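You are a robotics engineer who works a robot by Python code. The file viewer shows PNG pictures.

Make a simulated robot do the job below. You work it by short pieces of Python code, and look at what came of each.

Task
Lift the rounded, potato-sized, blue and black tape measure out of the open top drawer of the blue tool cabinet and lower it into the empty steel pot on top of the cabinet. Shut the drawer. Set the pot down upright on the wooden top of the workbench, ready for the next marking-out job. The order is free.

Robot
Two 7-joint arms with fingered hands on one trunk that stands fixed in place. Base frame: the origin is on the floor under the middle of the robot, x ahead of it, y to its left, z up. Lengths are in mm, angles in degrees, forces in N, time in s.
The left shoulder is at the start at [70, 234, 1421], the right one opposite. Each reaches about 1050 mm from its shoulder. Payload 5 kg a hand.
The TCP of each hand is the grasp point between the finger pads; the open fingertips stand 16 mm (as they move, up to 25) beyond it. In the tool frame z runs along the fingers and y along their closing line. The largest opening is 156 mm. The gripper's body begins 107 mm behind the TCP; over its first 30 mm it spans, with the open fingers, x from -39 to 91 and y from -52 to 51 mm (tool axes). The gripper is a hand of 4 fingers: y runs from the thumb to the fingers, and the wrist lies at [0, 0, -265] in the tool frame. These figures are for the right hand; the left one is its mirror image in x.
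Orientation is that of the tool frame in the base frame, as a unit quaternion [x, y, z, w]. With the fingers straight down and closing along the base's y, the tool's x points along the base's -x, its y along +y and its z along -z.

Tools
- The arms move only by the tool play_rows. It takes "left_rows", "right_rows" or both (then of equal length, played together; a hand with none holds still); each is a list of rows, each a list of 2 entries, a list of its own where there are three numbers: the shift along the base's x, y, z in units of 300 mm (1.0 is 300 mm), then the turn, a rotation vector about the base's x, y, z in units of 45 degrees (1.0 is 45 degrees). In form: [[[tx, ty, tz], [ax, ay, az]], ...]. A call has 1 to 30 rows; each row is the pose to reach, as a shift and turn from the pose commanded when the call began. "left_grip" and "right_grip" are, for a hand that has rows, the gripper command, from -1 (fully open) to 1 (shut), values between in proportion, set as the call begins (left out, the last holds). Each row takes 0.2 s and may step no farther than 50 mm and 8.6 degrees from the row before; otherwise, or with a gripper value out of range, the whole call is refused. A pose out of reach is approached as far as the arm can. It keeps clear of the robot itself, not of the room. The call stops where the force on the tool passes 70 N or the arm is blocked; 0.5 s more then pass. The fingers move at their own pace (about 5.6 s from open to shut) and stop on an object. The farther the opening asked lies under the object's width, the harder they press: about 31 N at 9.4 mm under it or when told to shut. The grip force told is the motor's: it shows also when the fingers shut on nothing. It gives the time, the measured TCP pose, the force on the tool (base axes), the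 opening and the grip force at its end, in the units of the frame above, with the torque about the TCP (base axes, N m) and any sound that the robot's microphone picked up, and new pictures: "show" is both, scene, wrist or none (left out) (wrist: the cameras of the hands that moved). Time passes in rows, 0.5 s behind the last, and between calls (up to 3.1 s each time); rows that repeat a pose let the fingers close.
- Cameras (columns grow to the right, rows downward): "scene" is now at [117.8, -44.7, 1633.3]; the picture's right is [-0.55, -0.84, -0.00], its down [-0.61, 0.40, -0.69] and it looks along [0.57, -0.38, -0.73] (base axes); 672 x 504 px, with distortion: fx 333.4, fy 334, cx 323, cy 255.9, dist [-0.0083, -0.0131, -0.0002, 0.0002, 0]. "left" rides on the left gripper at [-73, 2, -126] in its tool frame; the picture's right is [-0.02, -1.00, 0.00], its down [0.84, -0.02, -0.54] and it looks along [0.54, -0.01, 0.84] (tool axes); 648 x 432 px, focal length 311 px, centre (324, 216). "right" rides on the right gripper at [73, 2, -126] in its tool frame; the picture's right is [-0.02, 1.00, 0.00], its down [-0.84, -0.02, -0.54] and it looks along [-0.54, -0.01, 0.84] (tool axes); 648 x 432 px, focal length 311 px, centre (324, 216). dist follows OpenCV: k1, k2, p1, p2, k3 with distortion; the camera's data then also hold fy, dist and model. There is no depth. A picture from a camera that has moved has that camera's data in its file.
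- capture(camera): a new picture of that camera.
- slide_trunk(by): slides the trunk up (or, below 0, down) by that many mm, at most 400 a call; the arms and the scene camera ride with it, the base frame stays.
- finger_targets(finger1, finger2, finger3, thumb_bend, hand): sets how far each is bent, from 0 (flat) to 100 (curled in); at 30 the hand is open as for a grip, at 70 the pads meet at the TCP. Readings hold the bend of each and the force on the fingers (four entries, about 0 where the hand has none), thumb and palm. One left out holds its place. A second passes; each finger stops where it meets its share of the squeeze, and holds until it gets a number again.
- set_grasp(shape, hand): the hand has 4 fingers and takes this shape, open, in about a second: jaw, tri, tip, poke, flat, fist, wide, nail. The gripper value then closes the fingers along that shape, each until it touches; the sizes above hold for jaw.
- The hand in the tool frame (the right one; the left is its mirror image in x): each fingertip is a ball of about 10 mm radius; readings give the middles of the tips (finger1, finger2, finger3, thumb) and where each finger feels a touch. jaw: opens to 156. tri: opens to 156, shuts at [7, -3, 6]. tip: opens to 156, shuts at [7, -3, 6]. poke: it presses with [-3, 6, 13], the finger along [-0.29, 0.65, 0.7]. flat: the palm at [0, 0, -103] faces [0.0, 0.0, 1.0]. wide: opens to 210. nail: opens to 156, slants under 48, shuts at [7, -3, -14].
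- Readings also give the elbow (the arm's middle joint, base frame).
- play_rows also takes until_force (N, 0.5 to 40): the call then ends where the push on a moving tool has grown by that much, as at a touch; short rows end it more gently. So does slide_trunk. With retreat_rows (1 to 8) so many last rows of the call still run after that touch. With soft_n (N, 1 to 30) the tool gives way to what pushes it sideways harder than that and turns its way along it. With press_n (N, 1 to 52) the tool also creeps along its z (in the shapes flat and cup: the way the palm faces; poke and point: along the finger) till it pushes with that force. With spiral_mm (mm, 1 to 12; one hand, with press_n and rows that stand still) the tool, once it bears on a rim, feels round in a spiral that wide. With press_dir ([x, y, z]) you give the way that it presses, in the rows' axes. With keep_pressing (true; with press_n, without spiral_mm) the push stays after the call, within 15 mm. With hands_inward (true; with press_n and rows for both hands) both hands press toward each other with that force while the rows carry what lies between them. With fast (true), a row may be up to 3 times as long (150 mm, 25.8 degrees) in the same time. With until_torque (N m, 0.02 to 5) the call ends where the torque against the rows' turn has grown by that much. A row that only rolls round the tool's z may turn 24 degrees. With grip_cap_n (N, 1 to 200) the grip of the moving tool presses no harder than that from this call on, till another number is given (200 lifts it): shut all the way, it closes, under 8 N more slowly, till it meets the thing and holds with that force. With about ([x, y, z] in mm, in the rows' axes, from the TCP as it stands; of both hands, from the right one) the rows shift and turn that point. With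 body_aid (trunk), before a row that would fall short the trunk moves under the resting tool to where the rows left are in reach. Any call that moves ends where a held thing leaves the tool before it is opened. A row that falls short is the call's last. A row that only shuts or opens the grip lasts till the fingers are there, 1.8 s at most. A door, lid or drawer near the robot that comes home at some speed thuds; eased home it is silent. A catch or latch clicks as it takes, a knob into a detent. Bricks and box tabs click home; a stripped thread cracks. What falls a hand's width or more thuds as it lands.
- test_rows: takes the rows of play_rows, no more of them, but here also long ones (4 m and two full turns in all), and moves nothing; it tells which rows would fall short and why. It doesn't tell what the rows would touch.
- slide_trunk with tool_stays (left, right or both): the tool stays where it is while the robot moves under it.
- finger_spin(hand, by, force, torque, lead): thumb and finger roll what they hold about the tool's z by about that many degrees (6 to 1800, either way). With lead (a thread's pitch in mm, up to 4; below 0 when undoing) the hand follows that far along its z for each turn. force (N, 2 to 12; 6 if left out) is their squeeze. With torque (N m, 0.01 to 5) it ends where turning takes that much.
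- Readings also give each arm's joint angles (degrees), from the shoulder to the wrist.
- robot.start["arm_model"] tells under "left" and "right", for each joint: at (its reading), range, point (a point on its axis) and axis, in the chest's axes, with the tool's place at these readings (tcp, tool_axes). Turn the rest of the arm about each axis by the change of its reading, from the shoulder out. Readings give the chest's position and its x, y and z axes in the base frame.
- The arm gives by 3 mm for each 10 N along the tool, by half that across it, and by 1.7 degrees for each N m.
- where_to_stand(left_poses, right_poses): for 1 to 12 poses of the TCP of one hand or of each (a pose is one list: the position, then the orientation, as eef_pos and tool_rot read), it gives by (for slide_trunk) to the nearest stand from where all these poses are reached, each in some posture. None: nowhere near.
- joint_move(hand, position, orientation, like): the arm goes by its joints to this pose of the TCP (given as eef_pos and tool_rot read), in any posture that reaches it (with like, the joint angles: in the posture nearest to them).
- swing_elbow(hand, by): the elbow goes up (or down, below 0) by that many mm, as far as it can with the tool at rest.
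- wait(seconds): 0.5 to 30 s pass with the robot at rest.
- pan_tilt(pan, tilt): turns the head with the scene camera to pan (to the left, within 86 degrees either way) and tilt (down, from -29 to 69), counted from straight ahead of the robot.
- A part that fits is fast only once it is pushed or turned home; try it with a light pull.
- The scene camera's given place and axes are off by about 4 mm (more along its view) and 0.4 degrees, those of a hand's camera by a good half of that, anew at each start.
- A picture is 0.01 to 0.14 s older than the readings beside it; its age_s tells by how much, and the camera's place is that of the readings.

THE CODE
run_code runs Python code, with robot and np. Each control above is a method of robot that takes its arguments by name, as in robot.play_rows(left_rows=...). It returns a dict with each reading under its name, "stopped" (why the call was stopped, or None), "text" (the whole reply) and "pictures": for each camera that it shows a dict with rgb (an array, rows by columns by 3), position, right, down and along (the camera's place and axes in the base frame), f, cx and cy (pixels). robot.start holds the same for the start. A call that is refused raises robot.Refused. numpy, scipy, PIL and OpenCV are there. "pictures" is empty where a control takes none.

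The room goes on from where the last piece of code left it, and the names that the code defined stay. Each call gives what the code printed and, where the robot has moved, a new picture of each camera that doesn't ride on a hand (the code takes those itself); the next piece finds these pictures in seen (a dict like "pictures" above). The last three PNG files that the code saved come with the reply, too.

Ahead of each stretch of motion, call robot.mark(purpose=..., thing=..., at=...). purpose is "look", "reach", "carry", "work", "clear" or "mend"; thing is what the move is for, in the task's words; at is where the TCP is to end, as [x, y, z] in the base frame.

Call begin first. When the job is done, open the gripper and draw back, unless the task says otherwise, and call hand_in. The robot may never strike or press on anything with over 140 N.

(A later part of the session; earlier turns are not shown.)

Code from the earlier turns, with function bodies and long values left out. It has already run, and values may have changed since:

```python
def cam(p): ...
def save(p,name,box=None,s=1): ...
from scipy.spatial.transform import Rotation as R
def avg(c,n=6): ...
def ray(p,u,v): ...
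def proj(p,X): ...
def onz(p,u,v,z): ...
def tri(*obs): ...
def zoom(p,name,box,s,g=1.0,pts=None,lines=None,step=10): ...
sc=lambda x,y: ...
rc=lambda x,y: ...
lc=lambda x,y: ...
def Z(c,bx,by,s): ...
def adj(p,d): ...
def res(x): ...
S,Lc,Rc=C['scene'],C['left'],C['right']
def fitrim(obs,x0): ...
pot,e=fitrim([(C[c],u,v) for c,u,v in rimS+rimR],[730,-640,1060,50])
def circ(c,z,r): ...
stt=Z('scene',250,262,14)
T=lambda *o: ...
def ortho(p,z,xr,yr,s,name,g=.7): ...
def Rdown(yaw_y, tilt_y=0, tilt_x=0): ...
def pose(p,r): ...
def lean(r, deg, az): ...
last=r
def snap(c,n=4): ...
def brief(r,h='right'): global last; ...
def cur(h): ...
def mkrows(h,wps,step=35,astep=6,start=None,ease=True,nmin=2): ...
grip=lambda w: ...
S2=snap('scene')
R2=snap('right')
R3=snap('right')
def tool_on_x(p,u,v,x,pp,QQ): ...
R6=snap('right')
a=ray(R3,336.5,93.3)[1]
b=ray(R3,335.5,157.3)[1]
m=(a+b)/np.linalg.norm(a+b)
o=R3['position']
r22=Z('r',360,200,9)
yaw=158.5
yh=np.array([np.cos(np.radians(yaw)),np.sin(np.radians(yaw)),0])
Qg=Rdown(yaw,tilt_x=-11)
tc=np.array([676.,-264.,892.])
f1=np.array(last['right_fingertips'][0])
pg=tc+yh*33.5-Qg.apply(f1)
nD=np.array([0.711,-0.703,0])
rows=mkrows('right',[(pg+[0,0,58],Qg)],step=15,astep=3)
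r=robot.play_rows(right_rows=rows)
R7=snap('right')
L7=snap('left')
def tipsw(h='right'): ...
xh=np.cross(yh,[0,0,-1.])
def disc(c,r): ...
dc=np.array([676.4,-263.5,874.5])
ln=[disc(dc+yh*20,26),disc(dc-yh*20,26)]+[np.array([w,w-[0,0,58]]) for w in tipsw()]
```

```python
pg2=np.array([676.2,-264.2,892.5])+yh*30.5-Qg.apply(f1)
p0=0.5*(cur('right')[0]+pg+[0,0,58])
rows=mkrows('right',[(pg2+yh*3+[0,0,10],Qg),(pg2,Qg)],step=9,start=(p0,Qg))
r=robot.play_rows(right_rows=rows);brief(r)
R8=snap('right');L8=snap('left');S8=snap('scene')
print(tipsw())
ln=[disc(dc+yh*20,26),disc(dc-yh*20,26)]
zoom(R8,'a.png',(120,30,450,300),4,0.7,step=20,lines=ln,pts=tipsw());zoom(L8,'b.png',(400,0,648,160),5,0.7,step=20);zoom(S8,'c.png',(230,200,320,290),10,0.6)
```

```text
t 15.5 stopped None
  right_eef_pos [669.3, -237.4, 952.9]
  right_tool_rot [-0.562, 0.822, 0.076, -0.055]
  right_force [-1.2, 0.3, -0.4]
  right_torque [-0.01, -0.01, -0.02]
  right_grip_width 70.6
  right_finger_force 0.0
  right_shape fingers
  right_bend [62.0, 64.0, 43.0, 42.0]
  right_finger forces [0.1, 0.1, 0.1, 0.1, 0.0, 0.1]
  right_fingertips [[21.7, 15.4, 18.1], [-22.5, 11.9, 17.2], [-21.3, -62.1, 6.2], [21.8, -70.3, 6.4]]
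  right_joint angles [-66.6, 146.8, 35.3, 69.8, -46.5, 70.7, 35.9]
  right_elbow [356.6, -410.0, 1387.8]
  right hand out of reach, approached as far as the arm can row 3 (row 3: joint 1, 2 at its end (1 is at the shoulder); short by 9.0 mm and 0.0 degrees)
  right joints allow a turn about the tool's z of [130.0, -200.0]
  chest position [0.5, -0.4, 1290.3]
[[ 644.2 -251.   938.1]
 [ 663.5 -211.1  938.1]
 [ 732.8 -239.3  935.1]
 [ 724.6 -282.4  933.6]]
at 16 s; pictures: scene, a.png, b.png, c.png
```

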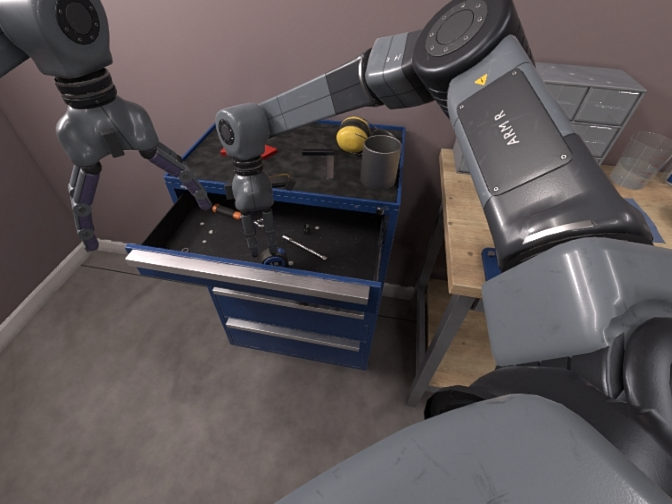

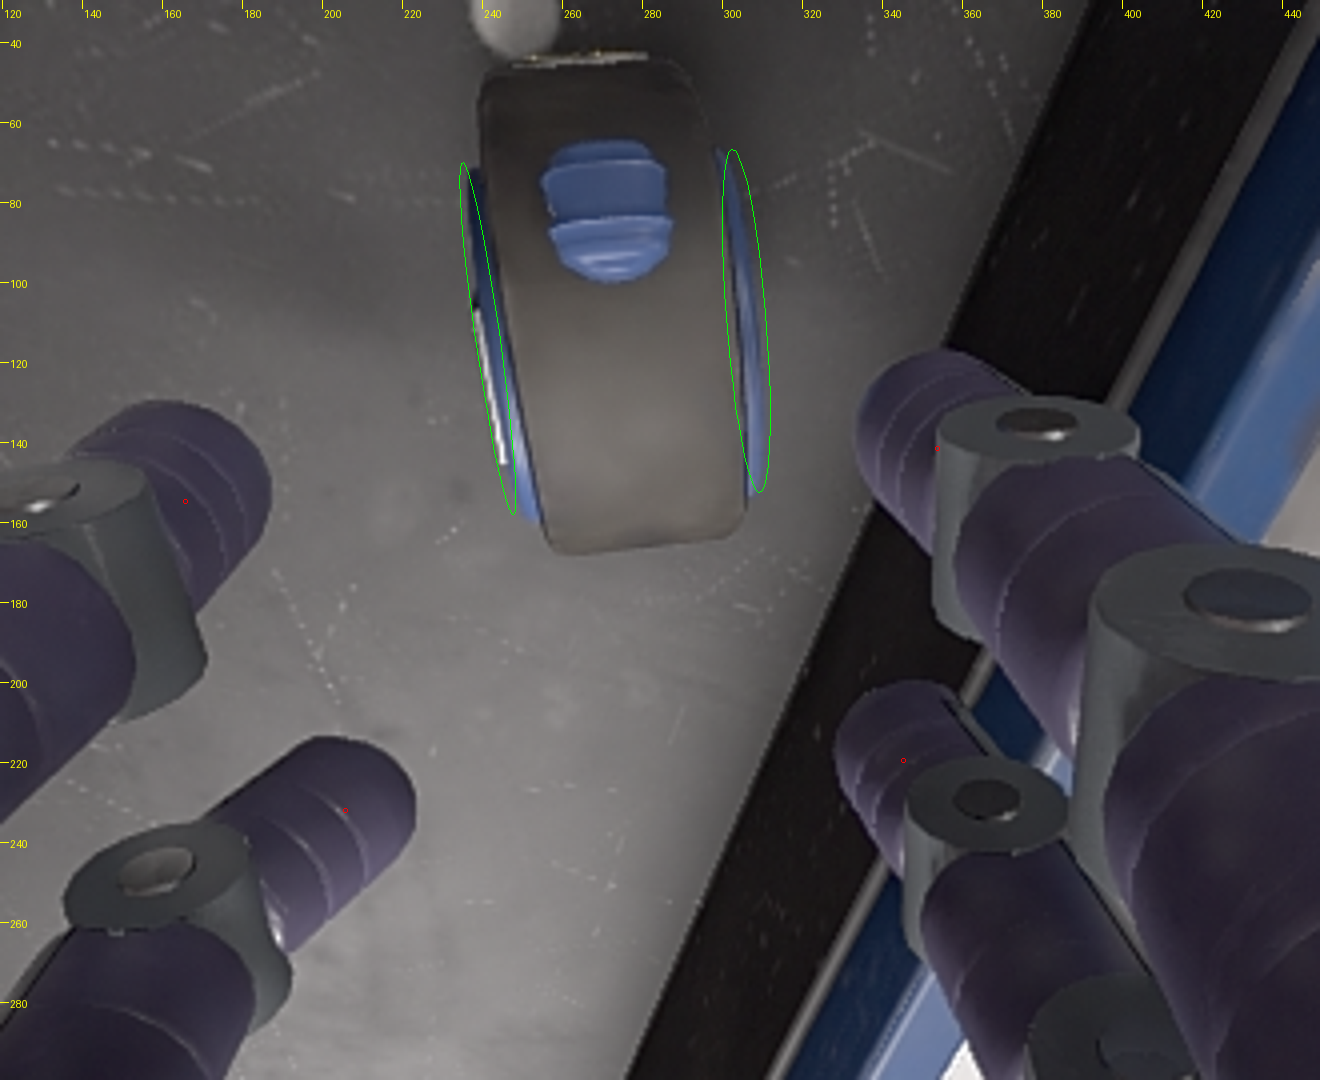

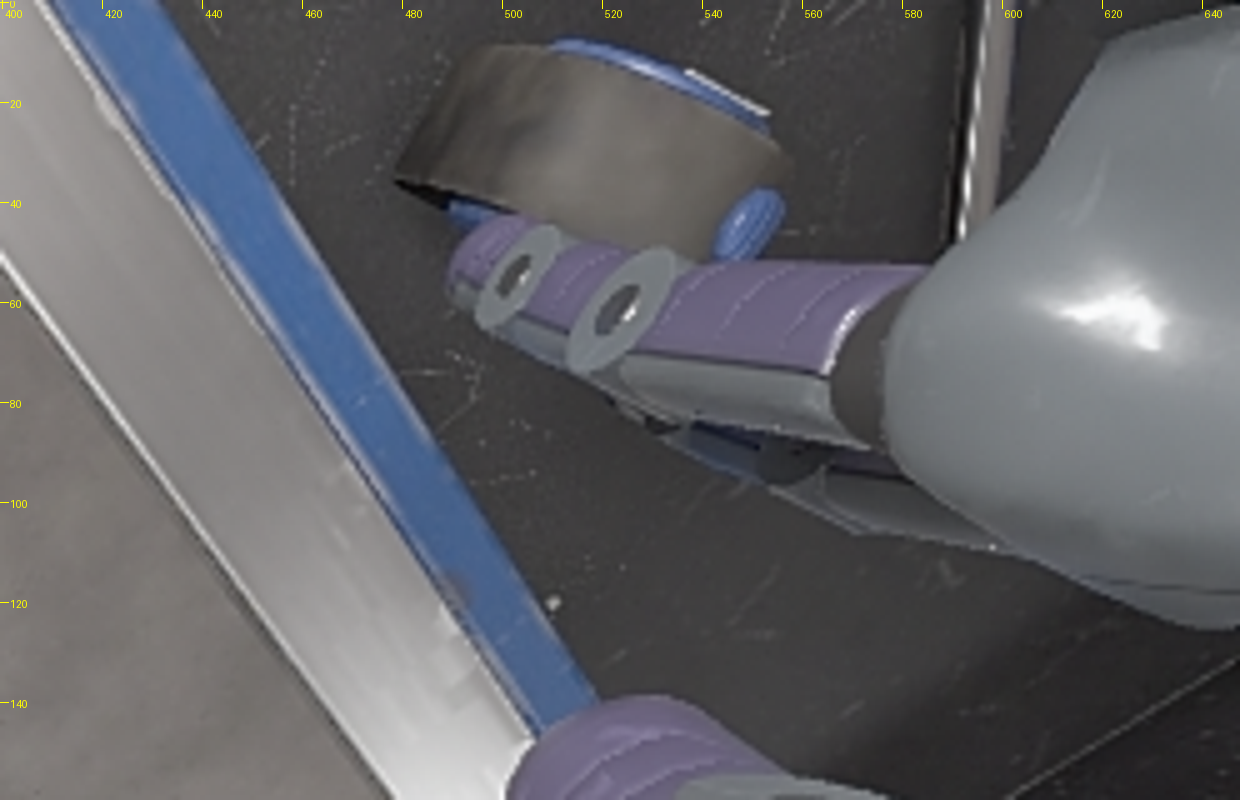

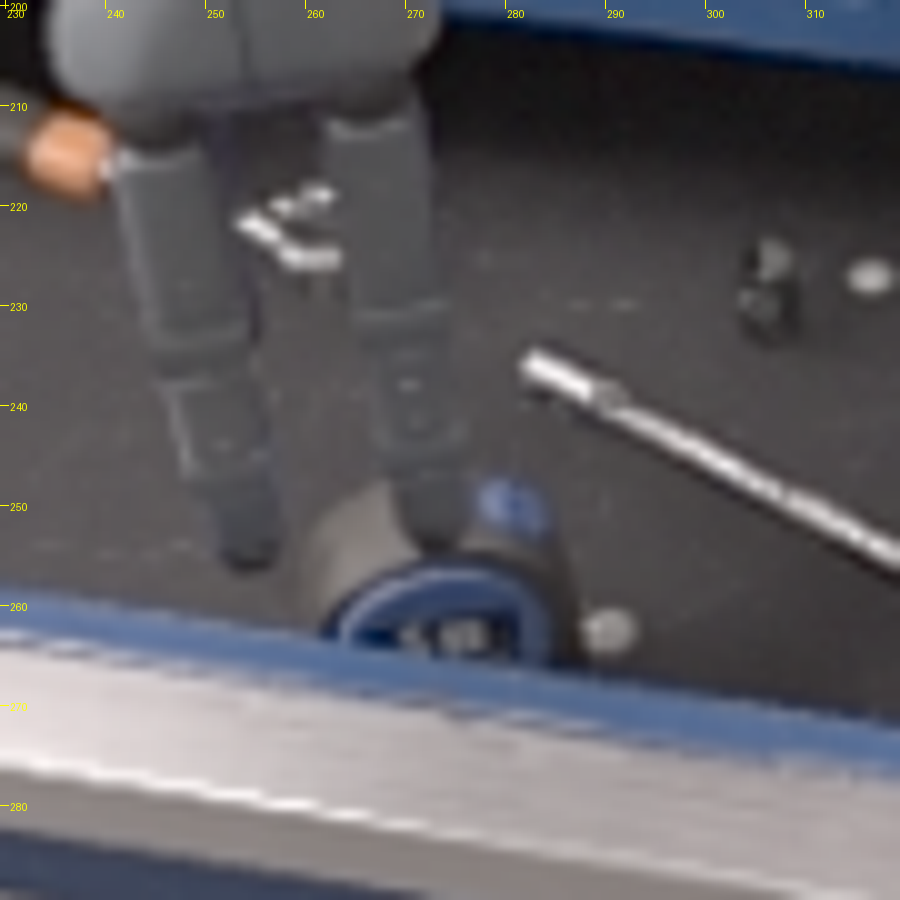

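```python
def longrows(h,wps,n=24):
    p0,r0=cur(h);out=[]
    for p,r in wps: out.append([list(map(float,(np.array(p)-p0)/300)),list(map(float,np.degrees((r*r0.inv()).as_rotvec())/45))])
    return out
print(robot.test_rows(right_rows=longrows('right',[(pg2,Qg)]))['text'])
Qp=Rdown(275,tilt_x=-11)
print(robot.test_rows(right_rows=longrows('right',[(pg2+[0,0,200],Qg),([690,-634,1200],Qp),([690,-634,1110],Qp),([711,-634,1150],lean(Rdown(236),6,-32)),([711,-634,1080],lean(Rdown(236),6,-32)),([470,-850,1130],lean(Rdown(211),6,-57)),([470,-850,1015],lean(Rdown(211),6,-57))]))['text'])
```

```text
right hand would fall short: row 1 (row 1: joint 1, 2 at its end (1 is at the shoulder); short by 42.0 mm and 0.0 degrees; another posture of the arm reaches the last pose; with body_aid the robot looks for a place from which the rows are in reach)
right fingertips at the last pose, as now bent (base frame): [[648.0, -255.0, 892.0], [667.0, -215.0, 893.0], [737.0, -243.0, 889.0], [728.0, -287.0, 887.0]]
every row is in reach
right fingertips at the last pose, as now bent (base frame): [[469.0, -880.0, 999.0], [449.0, -841.0, 996.0], [512.0, -802.0, 1007.0], [542.0, -835.0, 1010.0]]
at 16 s; pictures: scene
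```

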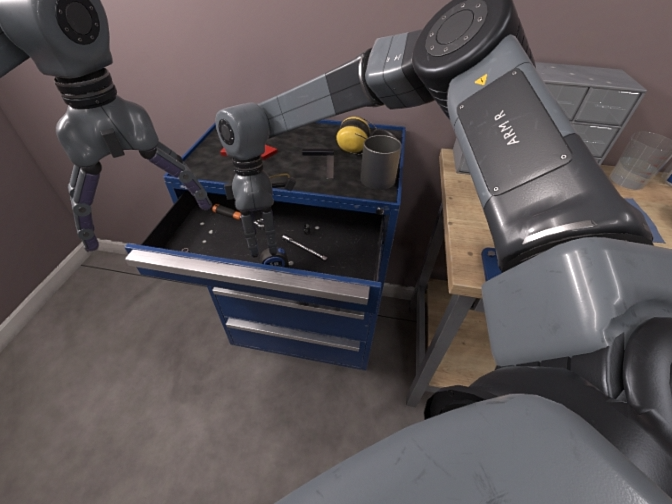

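```python
r=robot.slide_trunk(by=-48);brief(r);print(tipsw())
rows=mkrows('right',[(pg2,Qg)],step=3)
print(robot.test_rows(right_rows=rows)['text'])
R8=snap('right')
zoom(R8,'a.png',(120,30,450,300),4,0.7,step=20,lines=ln,pts=tipsw())
```

```text
t 16.7 stopped None
  right_eef_pos [669.7, -239.1, 905.5]
  right_tool_rot [-0.562, 0.822, 0.076, -0.055]
  right_force [0.5, -0.6, -0.2]
  right_torque [0.01, 0.0, 0.03]
  right_grip_width 70.6
  right_finger_force 0.0
  right_shape fingers
  right_bend [62.0, 64.0, 43.0, 42.0]
  right_finger forces [0.1, 0.1, 0.1, 0.1, 0.1, 0.1]
  right_fingertips [[21.7, 15.4, 18.1], [-22.5, 11.9, 17.2], [-21.3, -62.1, 6.2], [21.8, -70.3, 6.4]]
  right_joint angles [-66.6, 146.7, 35.4, 69.9, -46.6, 70.7, 36.0]
  right_elbow [360.8, -409.7, 1340.1]
  chest position [-0.1, 0.0, 1243.1]
[[ 644.6 -252.7  890.7]
 [ 663.9 -212.8  890.7]
 [ 733.2 -241.   887.7]
 [ 725.  -284.1  886.2]]
every row is in reach
right fingertips at the last pose, as now bent (base frame): [[648.0, -253.0, 891.0], [667.0, -213.0, 892.0], [736.0, -241.0, 889.0], [727.0, -285.0, 886.0]]
at 17 s; pictures: scene, a.png
```

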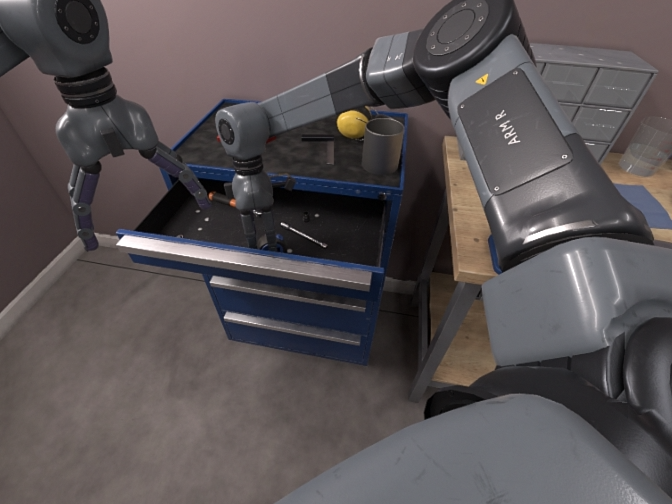

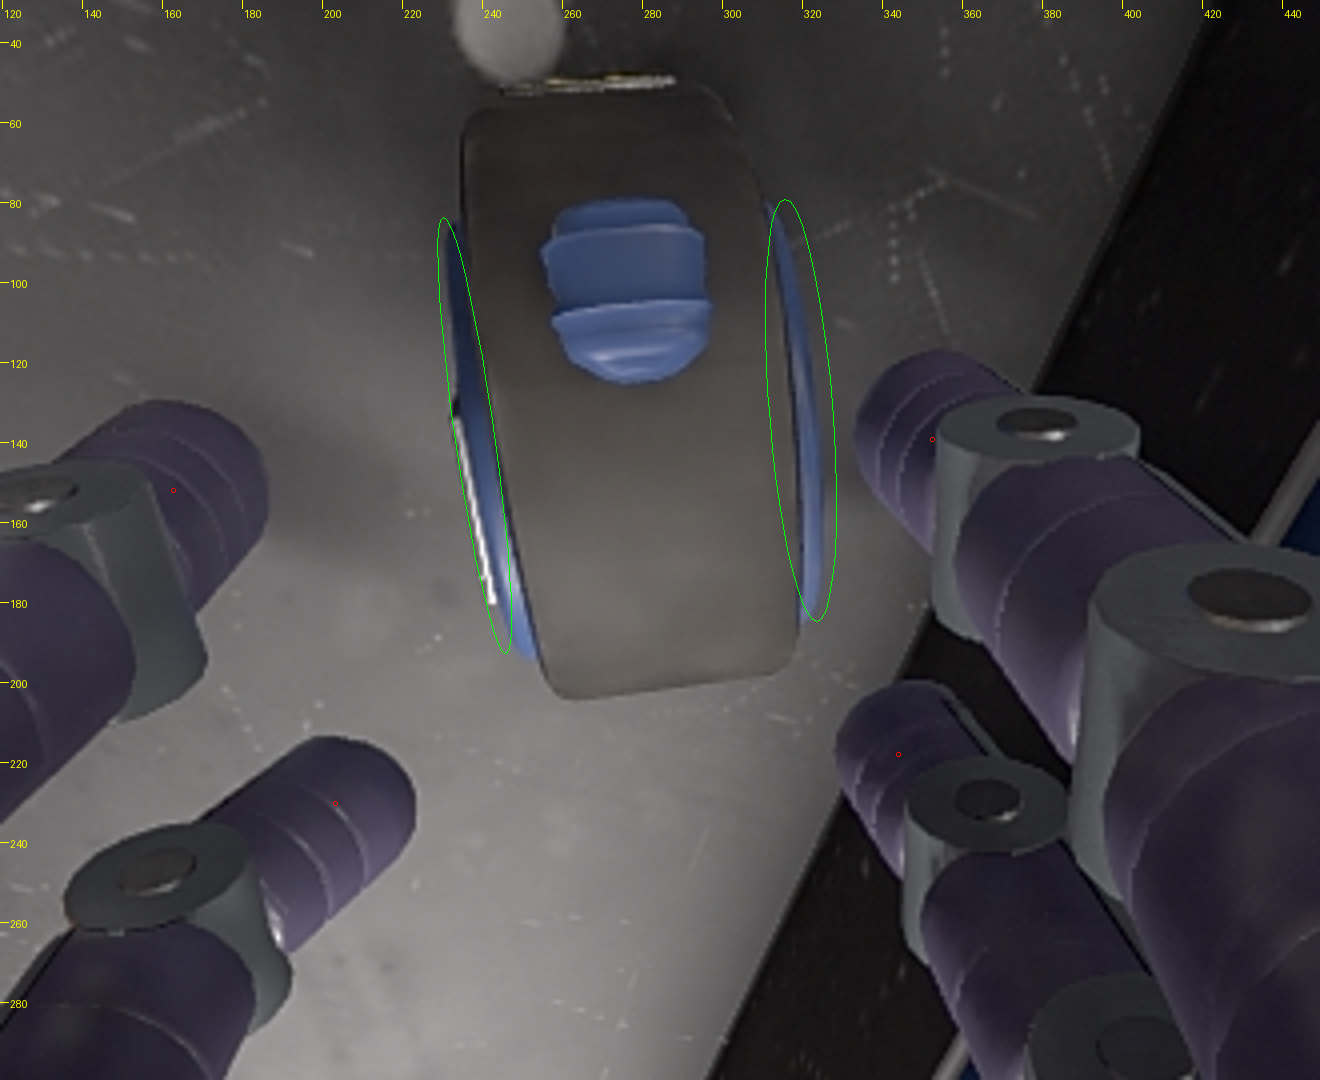

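```python
def rel(h,d,n=2,**kw):
    rows=[[list(map(float,np.array(d)*(i+1)/n/300)),[0,0,0]] for i in range(n)]
    return robot.play_rows(**{h+'_rows':rows},**kw)
r=rel('right',-4.2*yh+[0,0,2]);last=r;print(r['stopped'],r['right_finger forces'],tipsw())
r=robot.finger_targets(thumb_bend=60,hand='right');brief(r);print(tipsw())
R9=snap('right');L9=snap('left')
zoom(R9,'a.png',(120,30,450,300),4,0.7,step=20,lines=ln,pts=tipsw());zoom(L9,'b.png',(400,0,648,160),5,0.7,step=20)
```

```text
None [0.0, 0.0, 0.1, 0.0, 0.0, 0.0] [[ 647.  -252.9  890.1]
 [ 666.7 -213.2  890.4]
 [ 735.7 -241.9  887.6]
 [ 727.3 -284.9  885.8]]
t 18.9 stopped None
  right_eef_pos [672.6, -239.8, 905.2]
  right_tool_rot [-0.559, 0.824, 0.077, -0.051]
  right_force [0.2, -0.4, -1.1]
  right_mean force [0.1, -0.07, 0.11]
  right_torque [0.01, -0.02, 0.0]
  right_grip_width 33.8
  right_finger_force 1.6
  right_shape fingers
  right_bend [60.0, 64.0, 43.0, 59.0]
  right_finger forces [1.5, 0.1, 0.0, 0.0, 1.6, 0.0]
  right_fingertips [[22.0, 19.7, 17.7], [-22.5, 11.9, 17.2], [-21.3, -62.1, 6.2], [22.5, -28.3, 5.2]]
  right_touch [[21.7, 11.7, 12.7], None, None, [22.0, -19.7, 7.0]]
  right_joint angles [-66.6, 146.4, 35.5, 69.5, -46.2, 70.7, 35.8]
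  right_elbow [359.4, -410.4, 1340.7]
  chest position [0.3, 0.0, 1243.2]
[[ 643.5 -251.8  891.4]
 [ 667.1 -213.4  890.5]
 [ 736.1 -242.1  887.7]
 [ 689.2 -270.6  894.8]]
at 19 s; pictures: scene, a.png, b.png
```

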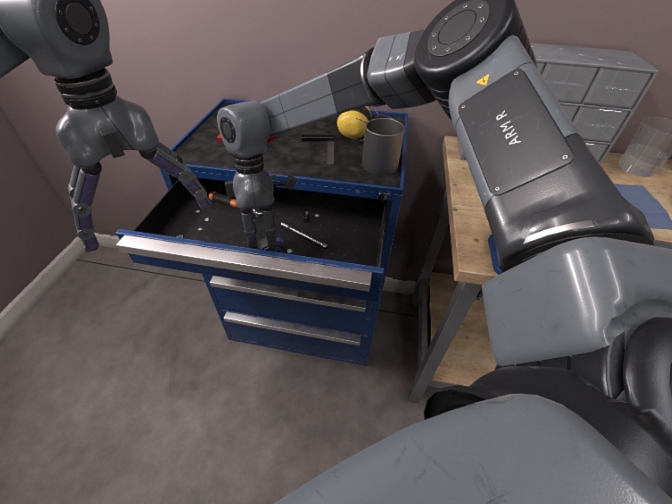

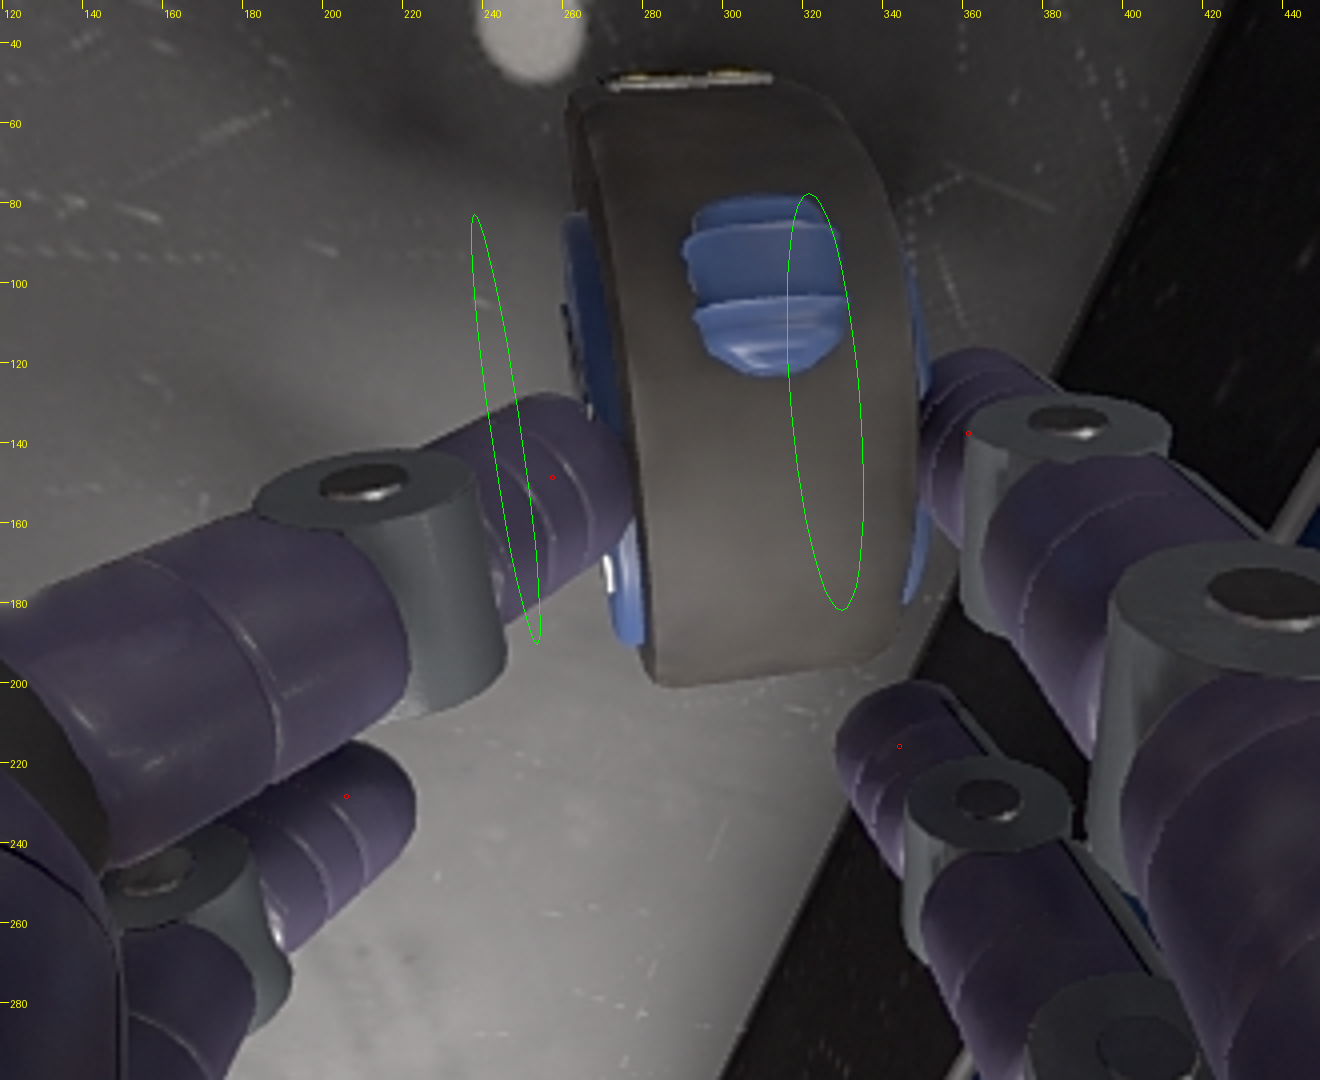

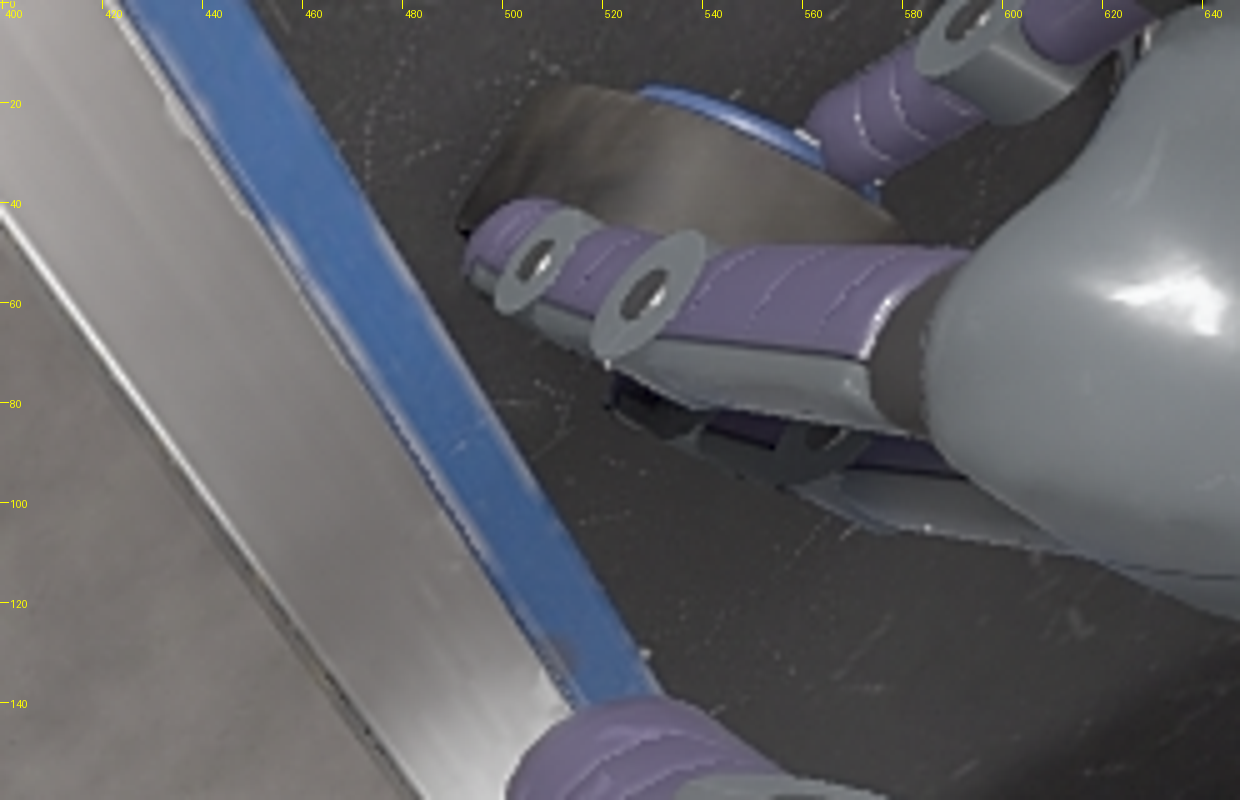

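```python
r=robot.finger_targets(thumb_bend=69,hand='right');brief(r);print(tipsw())
R9=snap('right');L9=snap('left')
zoom(R9,'a.png',(120,30,450,300),4,0.7,step=20,pts=tipsw());zoom(L9,'b.png',(400,0,648,160),5,0.7,step=20)
```

```text
t 19.9 stopped None
  right_eef_pos [672.8, -240.6, 908.5]
  right_tool_rot [-0.559, 0.824, 0.076, -0.051]
  right_force [0.2, -0.7, 1.9]
  right_mean force [0.16, -0.05, 1.07]
  right_torque [-0.05, -0.1, 0.05]
  right_grip_width 31.9
  right_finger_force 6.2
  right_shape fingers
  right_bend [59.0, 64.0, 43.0, 66.0]
  right_finger forces [5.8, 0.0, 0.1, 0.1, 5.9, 0.0]
  right_fingertips [[21.4, 21.7, 19.4], [-22.5, 11.9, 17.2], [-21.3, -62.1, 6.2], [22.0, -25.0, 9.8]]
  right_touch [[21.1, 13.1, 15.9], None, None, [21.8, -18.0, 10.5]]
  right_joint angles [-66.4, 146.5, 35.4, 69.6, -46.3, 70.6, 36.0]
  right_elbow [358.8, -409.6, 1340.0]
  chest position [0.0, 0.2, 1243.2]
[[ 641.8 -251.3  893.4]
 [ 667.3 -214.2  893.8]
 [ 736.4 -243.   891.1]
 [ 685.9 -269.5  894.3]]
at 20 s; pictures: scene, a.png, b.png
```

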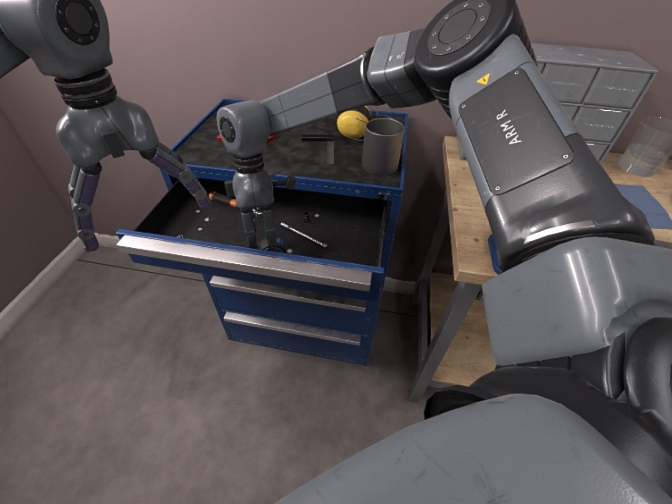

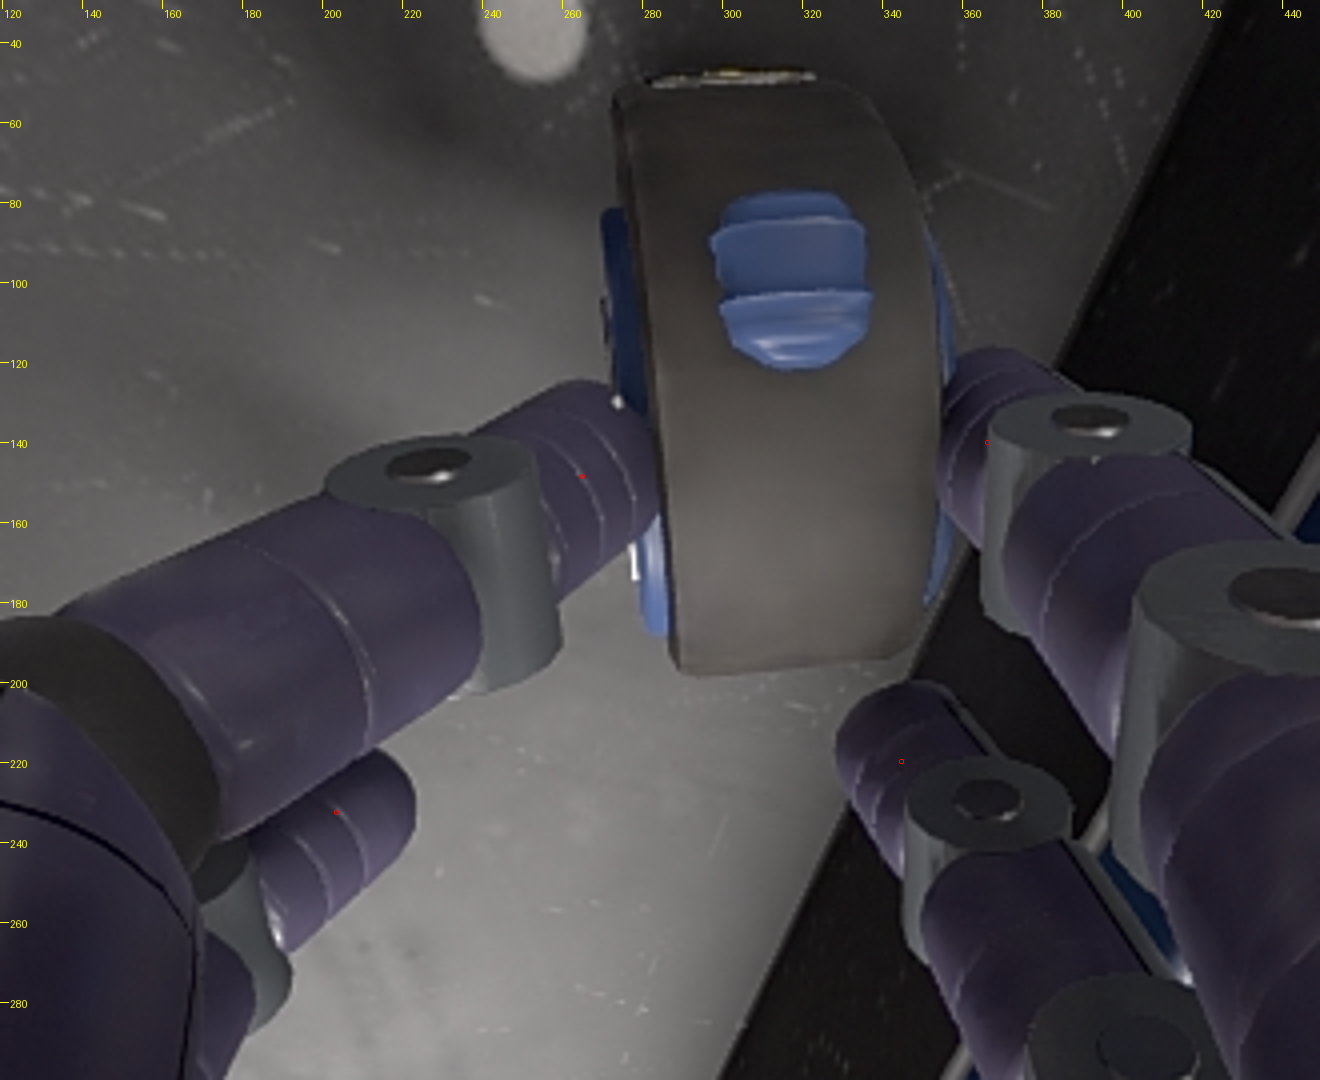

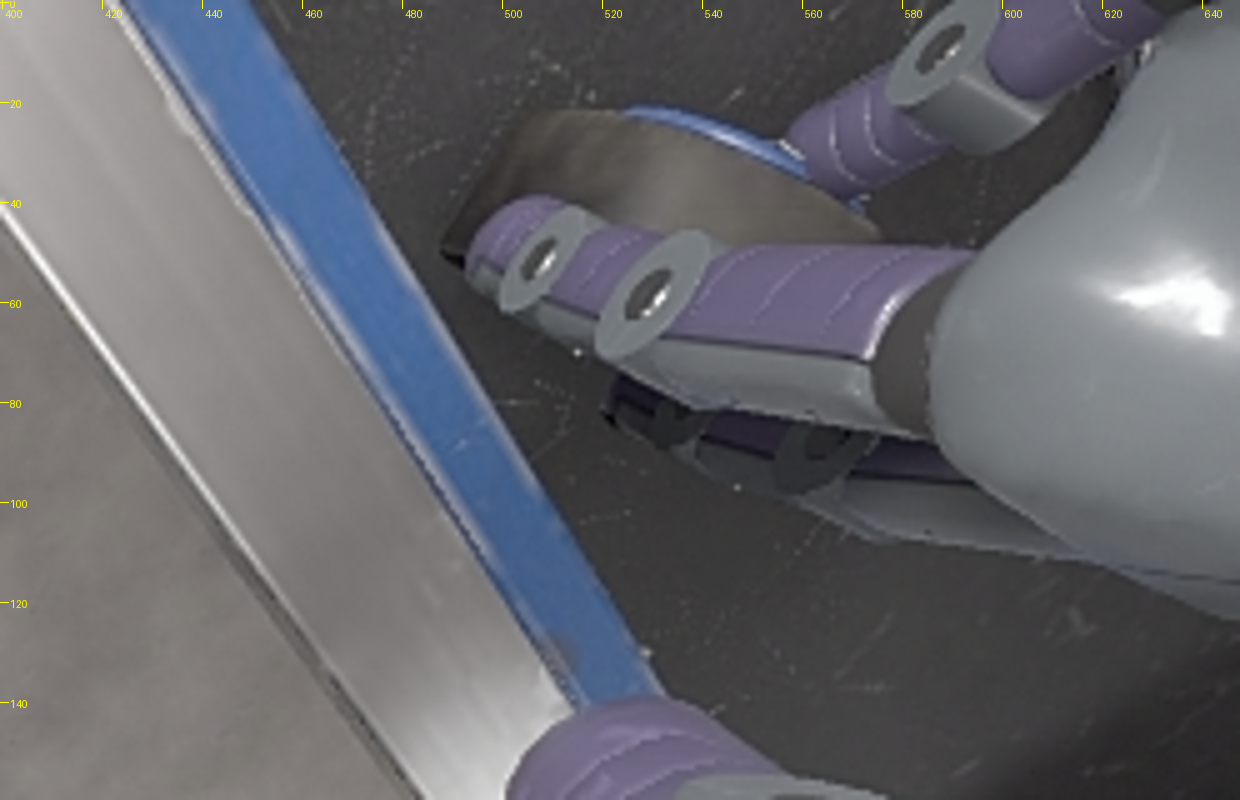

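```python
robot.mark(purpose="carry",thing="tape measure",at=[690,-634,1055])
p,Q=cur('right')
r=robot.play_rows(right_rows=mkrows('right',[(p+[0,0,35],None)],step=7));brief(r);print(tipsw())
R10=snap('right');L10=snap('left')
zoom(R10,'a.png',(120,30,450,300),4,0.7,step=20,pts=tipsw());zoom(L10,'b.png',(400,0,648,160),5,0.7,step=20)
```

```text
t 21.5 stopped None
  right_eef_pos [673.2, -240.8, 941.5]
  right_tool_rot [-0.562, 0.822, 0.077, -0.053]
  right_force [0.1, 0.1, -2.8]
  right_torque [0.07, -0.05, -0.01]
  right_grip_width 32.2
  right_finger_force 5.0
  right_shape fingers
  right_bend [60.0, 64.0, 43.0, 66.0]
  right_finger forces [4.8, 0.0, 0.0, 0.0, 5.1, 0.0]
  right_fingertips [[22.3, 19.6, 18.0], [-22.5, 11.9, 17.2], [-21.3, -62.1, 6.2], [21.9, -25.5, 10.0]]
  right_touch [[22.3, 12.8, 18.7], None, None, [21.7, -18.5, 11.0]]
  right_joint angles [-63.5, 146.5, 35.3, 69.8, -45.7, 73.7, 35.6]
  right_elbow [353.0, -409.3, 1354.1]
  right joints allow a turn about the tool's z of [130.0, -210.0]
  chest position [0.3, -0.2, 1243.2]
[[ 644.  -253.4  927.5]
 [ 667.5 -214.4  926.8]
 [ 736.7 -242.7  923.8]
 [ 686.9 -269.6  926.9]]
at 21 s; pictures: scene, a.png, b.png
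```

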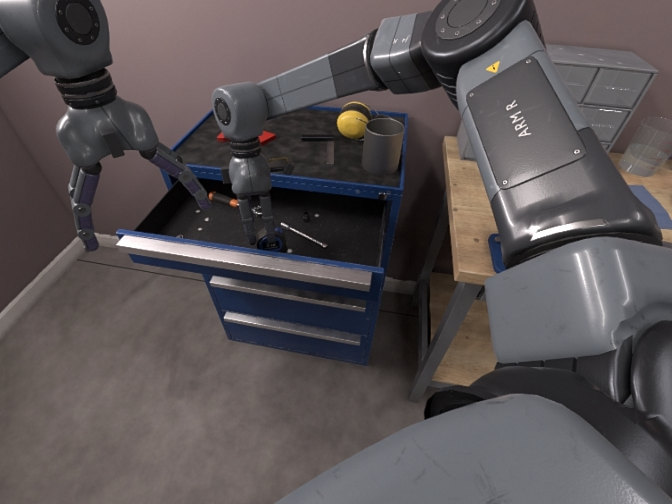

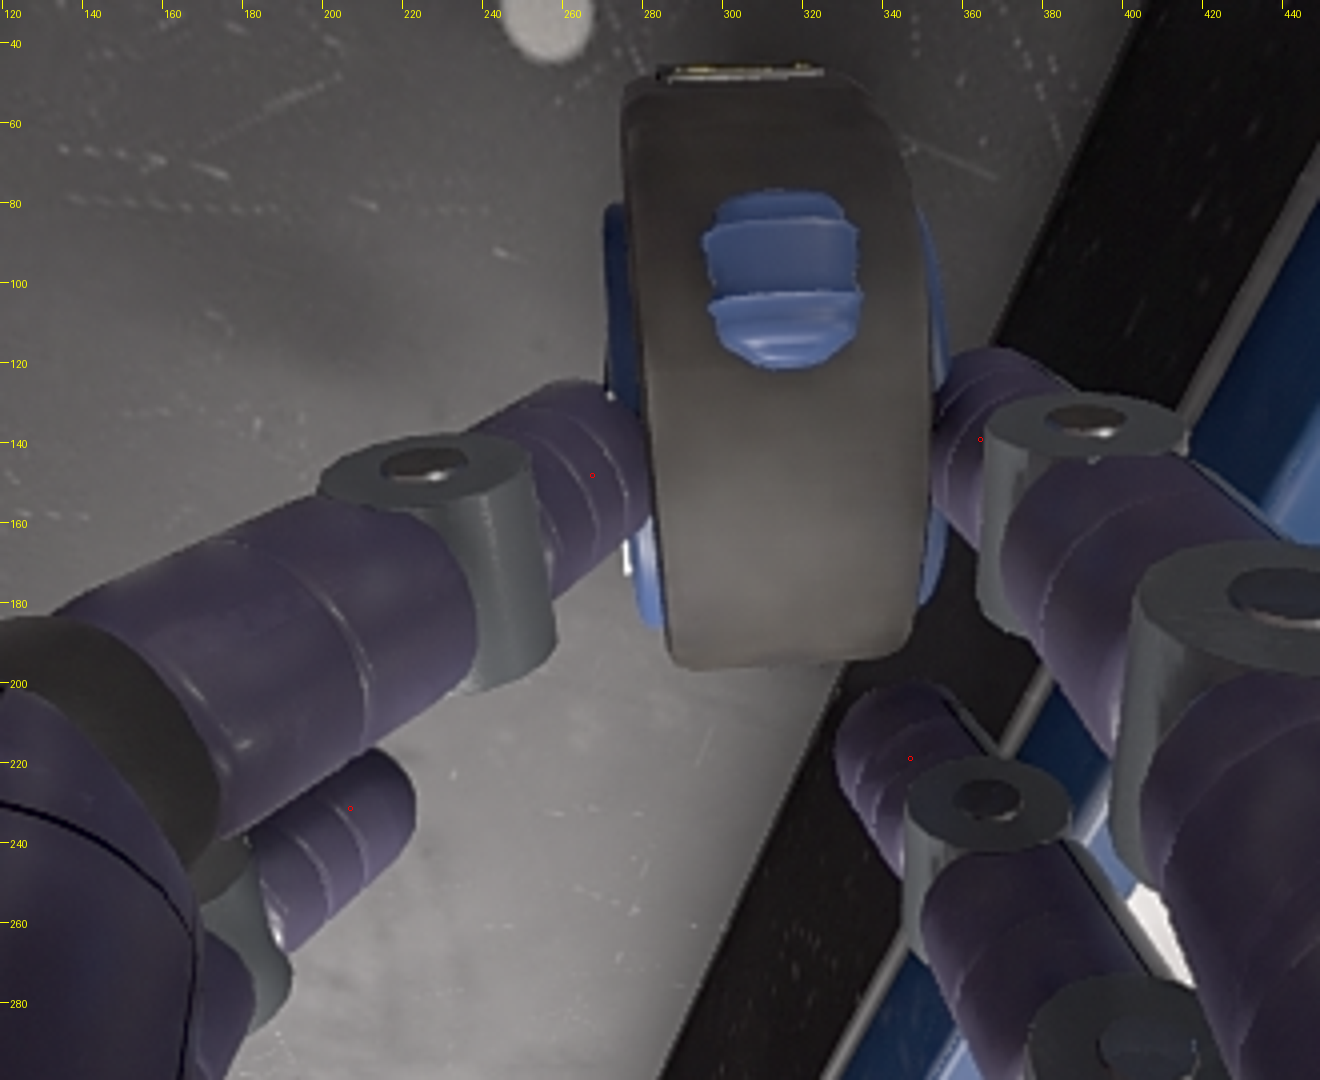

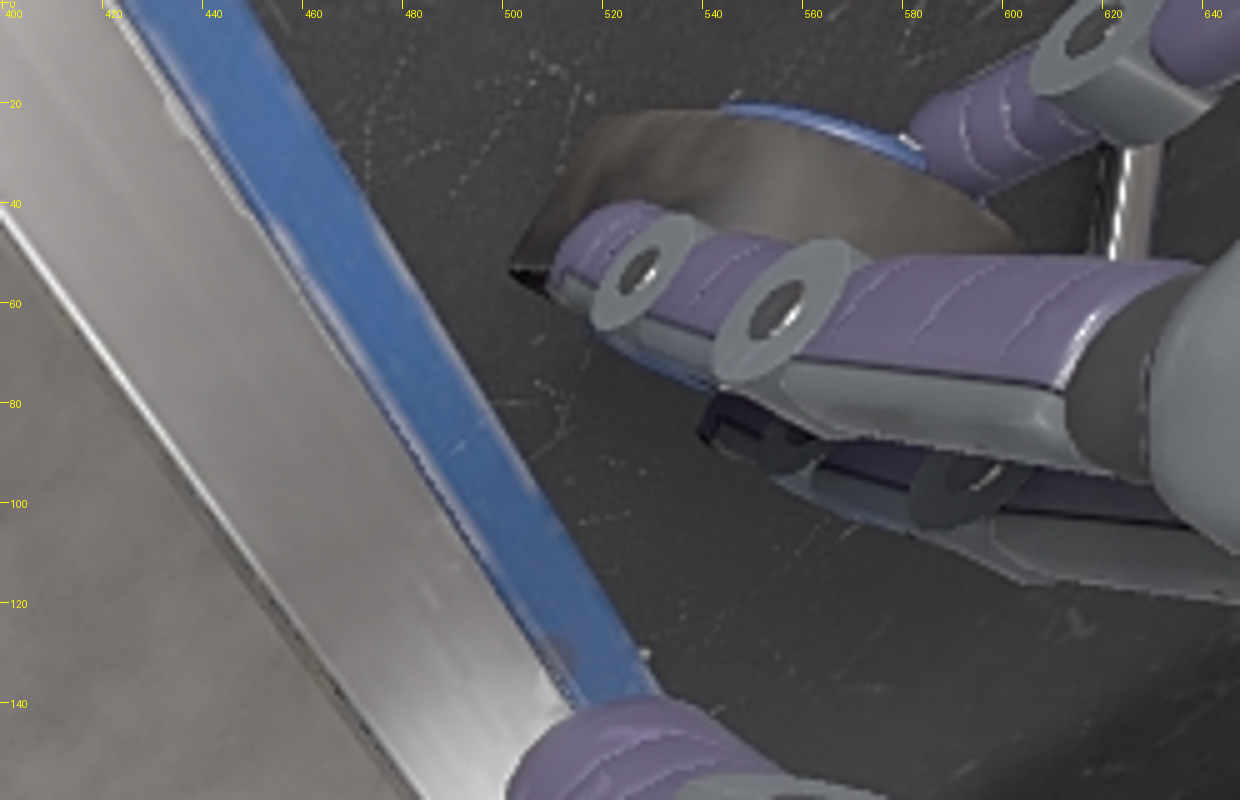

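```python
camT=dict(R6);pp,QQ=np.array([666.1,-271.4,1021.2]),R.from_quat([-0.578,0.816,0.002,0.001])
camT['position']=QQ.inv().apply(R6['position']-pp)
for k in('right','down','along'): camT[k]=QQ.inv().apply(R6[k])
print(camT['position'])
I=R.identity();zz=Z('r',120,30,4)
for n,q,x in [('f1dip',(1085,420),32),('f1pip',(1292,593),33.9),('thdip',(424,464),32),('thball',(40,790),22)]:
    print(n,tool_on_x(camT,*zz(*q)[1:],x,np.zeros(3),I))
for n,q,q0,z in[('hook',(740,72),(590,85),64),('button',(782,270),(627,280),4),('back',(790,665),(675,688),2)]:
    print(n,onz(camT,*zz(*q)[1:],z),onz(camT,*zz(*q0)[1:],z-5))
# pot again, from the later views
print(pot)
zoom(R2,'a.png',(130,240,270,400),6,0.6,lines=[circ(pot,pot[2],pot[3]),circ(pot,962,pot[3]+1)])
pin=np.array([22,-3,14.5])
Qp=Rdown(275,tilt_x=-9)
pa=np.array([pot[0],pot[1],1160])-Qp.apply(pin)
p,Q=cur('right')
wps=[(p+[0,0,70],Q),([680,-340,1110],Rdown(190,tilt_x=-10)),([690,-520,1178],Rdown(245,tilt_x=-9)),(pa,Qp)]
rows=mkrows('right',wps,step=24,astep=5.5);print(len(rows),pa)
print(robot.test_rows(right_rows=rows)['text'])
print(robot.test_rows(right_rows=longrows('right',wps+[(pa-[0,0,140],Qp)]))['text'])
```

```text
[  71.9    3.2 -125.5]
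f1dip [32.  28.2 -5.5]
f1pip [ 33.9  34.5 -48.3]
thdip [ 32.  -34.7 -14.3]
thball [ 22.  -54.  -52.4]
hook [57.6 -8.3 64. ] [ 56.9 -27.8  59. ]
button [44.7 -1.4  4. ] [ 45.1 -16.2  -1. ]
back [ 0.9 -2.   2. ] [  0.9 -15.1  -3. ]
[ 711.  -633.8 1069.7   49. ]
28 [ 689.1 -636.4 1174.8]
every row is in reach
right fingertips at the last pose, as now bent (base frame): [[713.0, -657.0, 1160.0], [668.0, -652.0, 1160.0], [662.0, -578.0, 1159.0], [709.0, -610.0, 1161.0]]
every row is in reach
right fingertips at the last pose, as now bent (base frame): [[713.0, -657.0, 1020.0], [668.0, -652.0, 1020.0], [662.0, -578.0, 1019.0], [709.0, -610.0, 1021.0]]
at 21 s; pictures: scene, a.png
```

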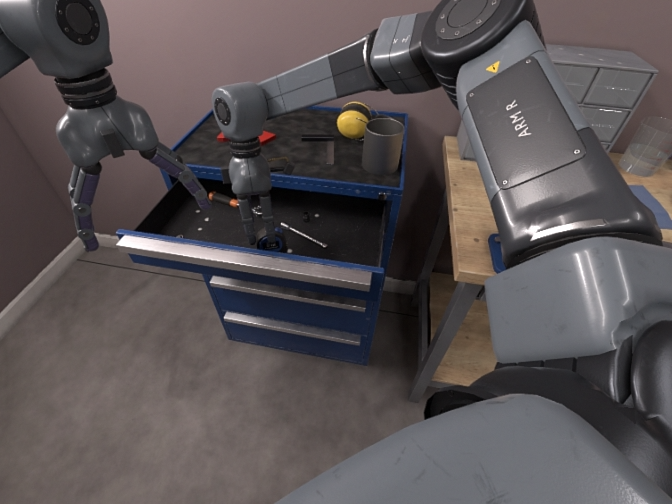

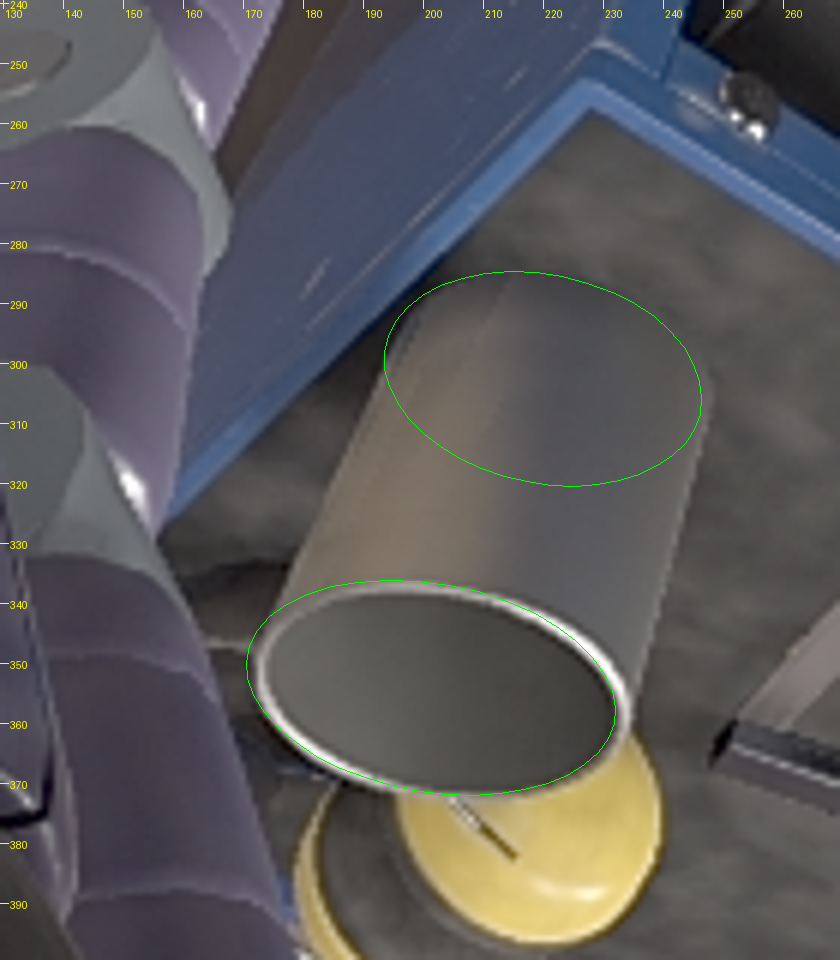

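```python
Qp=Rdown(275,tilt_x=-7)
pa=np.array([pot[0],pot[1]+1,1152])-Qp.apply(pin)
wps=[(p+[0,0,70],Q),([680,-340,1110],Rdown(190,tilt_x=-9)),([690,-520,1170],Rdown(245,tilt_x=-8)),(pa,Qp)]
rows=mkrows('right',wps,step=23,astep=5.3)
t1=robot.test_rows(right_rows=rows)['text'];t2=robot.test_rows(right_rows=longrows('right',wps+[(pa-[0,0,135],Qp)]))['text'];print(len(rows),t1,t2)
if t1.startswith('every') and t2.startswith('every'):
    r=robot.play_rows(right_rows=rows);brief(r);print(pa,tipsw())
    R11=snap('right');S11=snap('scene')
    lp=[circ(pot,pot[2],pot[3]),circ(pot,964,pot[3]-1.5)]
    zoom(R11,'a.png',(150,0,480,270),4,0.7,step=20,lines=lp);zoom(S11,'b.png',(320,20,450,190),6,0.7,step=20,lines=lp)
```

```text
29 every row is in reach
right fingertips at the last pose, as now bent (base frame): [[713.0, -656.0, 1151.0], [669.0, -651.0, 1151.0], [662.0, -577.0, 1153.0], [709.0, -609.0, 1154.0]] every row is in reach
right fingertips at the last pose, as now bent (base frame): [[713.0, -656.0, 1016.0], [669.0, -651.0, 1016.0], [662.0, -577.0, 1018.0], [709.0, -609.0, 1019.0]]
t 27.8 stopped None
  right_eef_pos [689.9, -635.7, 1166.5]
  right_tool_rot [0.997, 0.041, 0.002, 0.061]
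  right_force [-0.2, -0.4, -2.1]
  right_torque [-0.03, 0.05, -0.02]
  right_grip_width 32.2
  right_finger_force 4.9
  right_shape fingers
  right_bend [60.0, 64.0, 43.0, 66.0]
  right_finger forces [4.9, 0.0, 0.1, 0.0, 4.9, 0.0]
  right_fingertips [[22.3, 19.6, 18.0], [-22.3, 11.2, 17.4], [-21.3, -62.1, 6.2], [21.9, -25.5, 10.0]]
  right_touch [[22.0, 12.6, 18.2], None, None, [21.7, -19.4, 11.3]]
  right_joint angles [-52.8, 131.4, 37.5, 36.0, -64.5, 93.4, -117.2]
  right_elbow [283.1, -484.8, 1370.1]
  right joints allow a turn about the tool's z of [290.0, -50.0]
  chest position [2.0, -1.3, 1243.6]
[ 689.2 -635.9 1166.8] [[ 713.9 -655.4 1151. ]
 [ 668.7 -650.7 1150.6]
 [ 663.7 -576.8 1152.8]
 [ 709.7 -609.9 1153.4]]
at 28 s; pictures: scene, a.png, b.png
```

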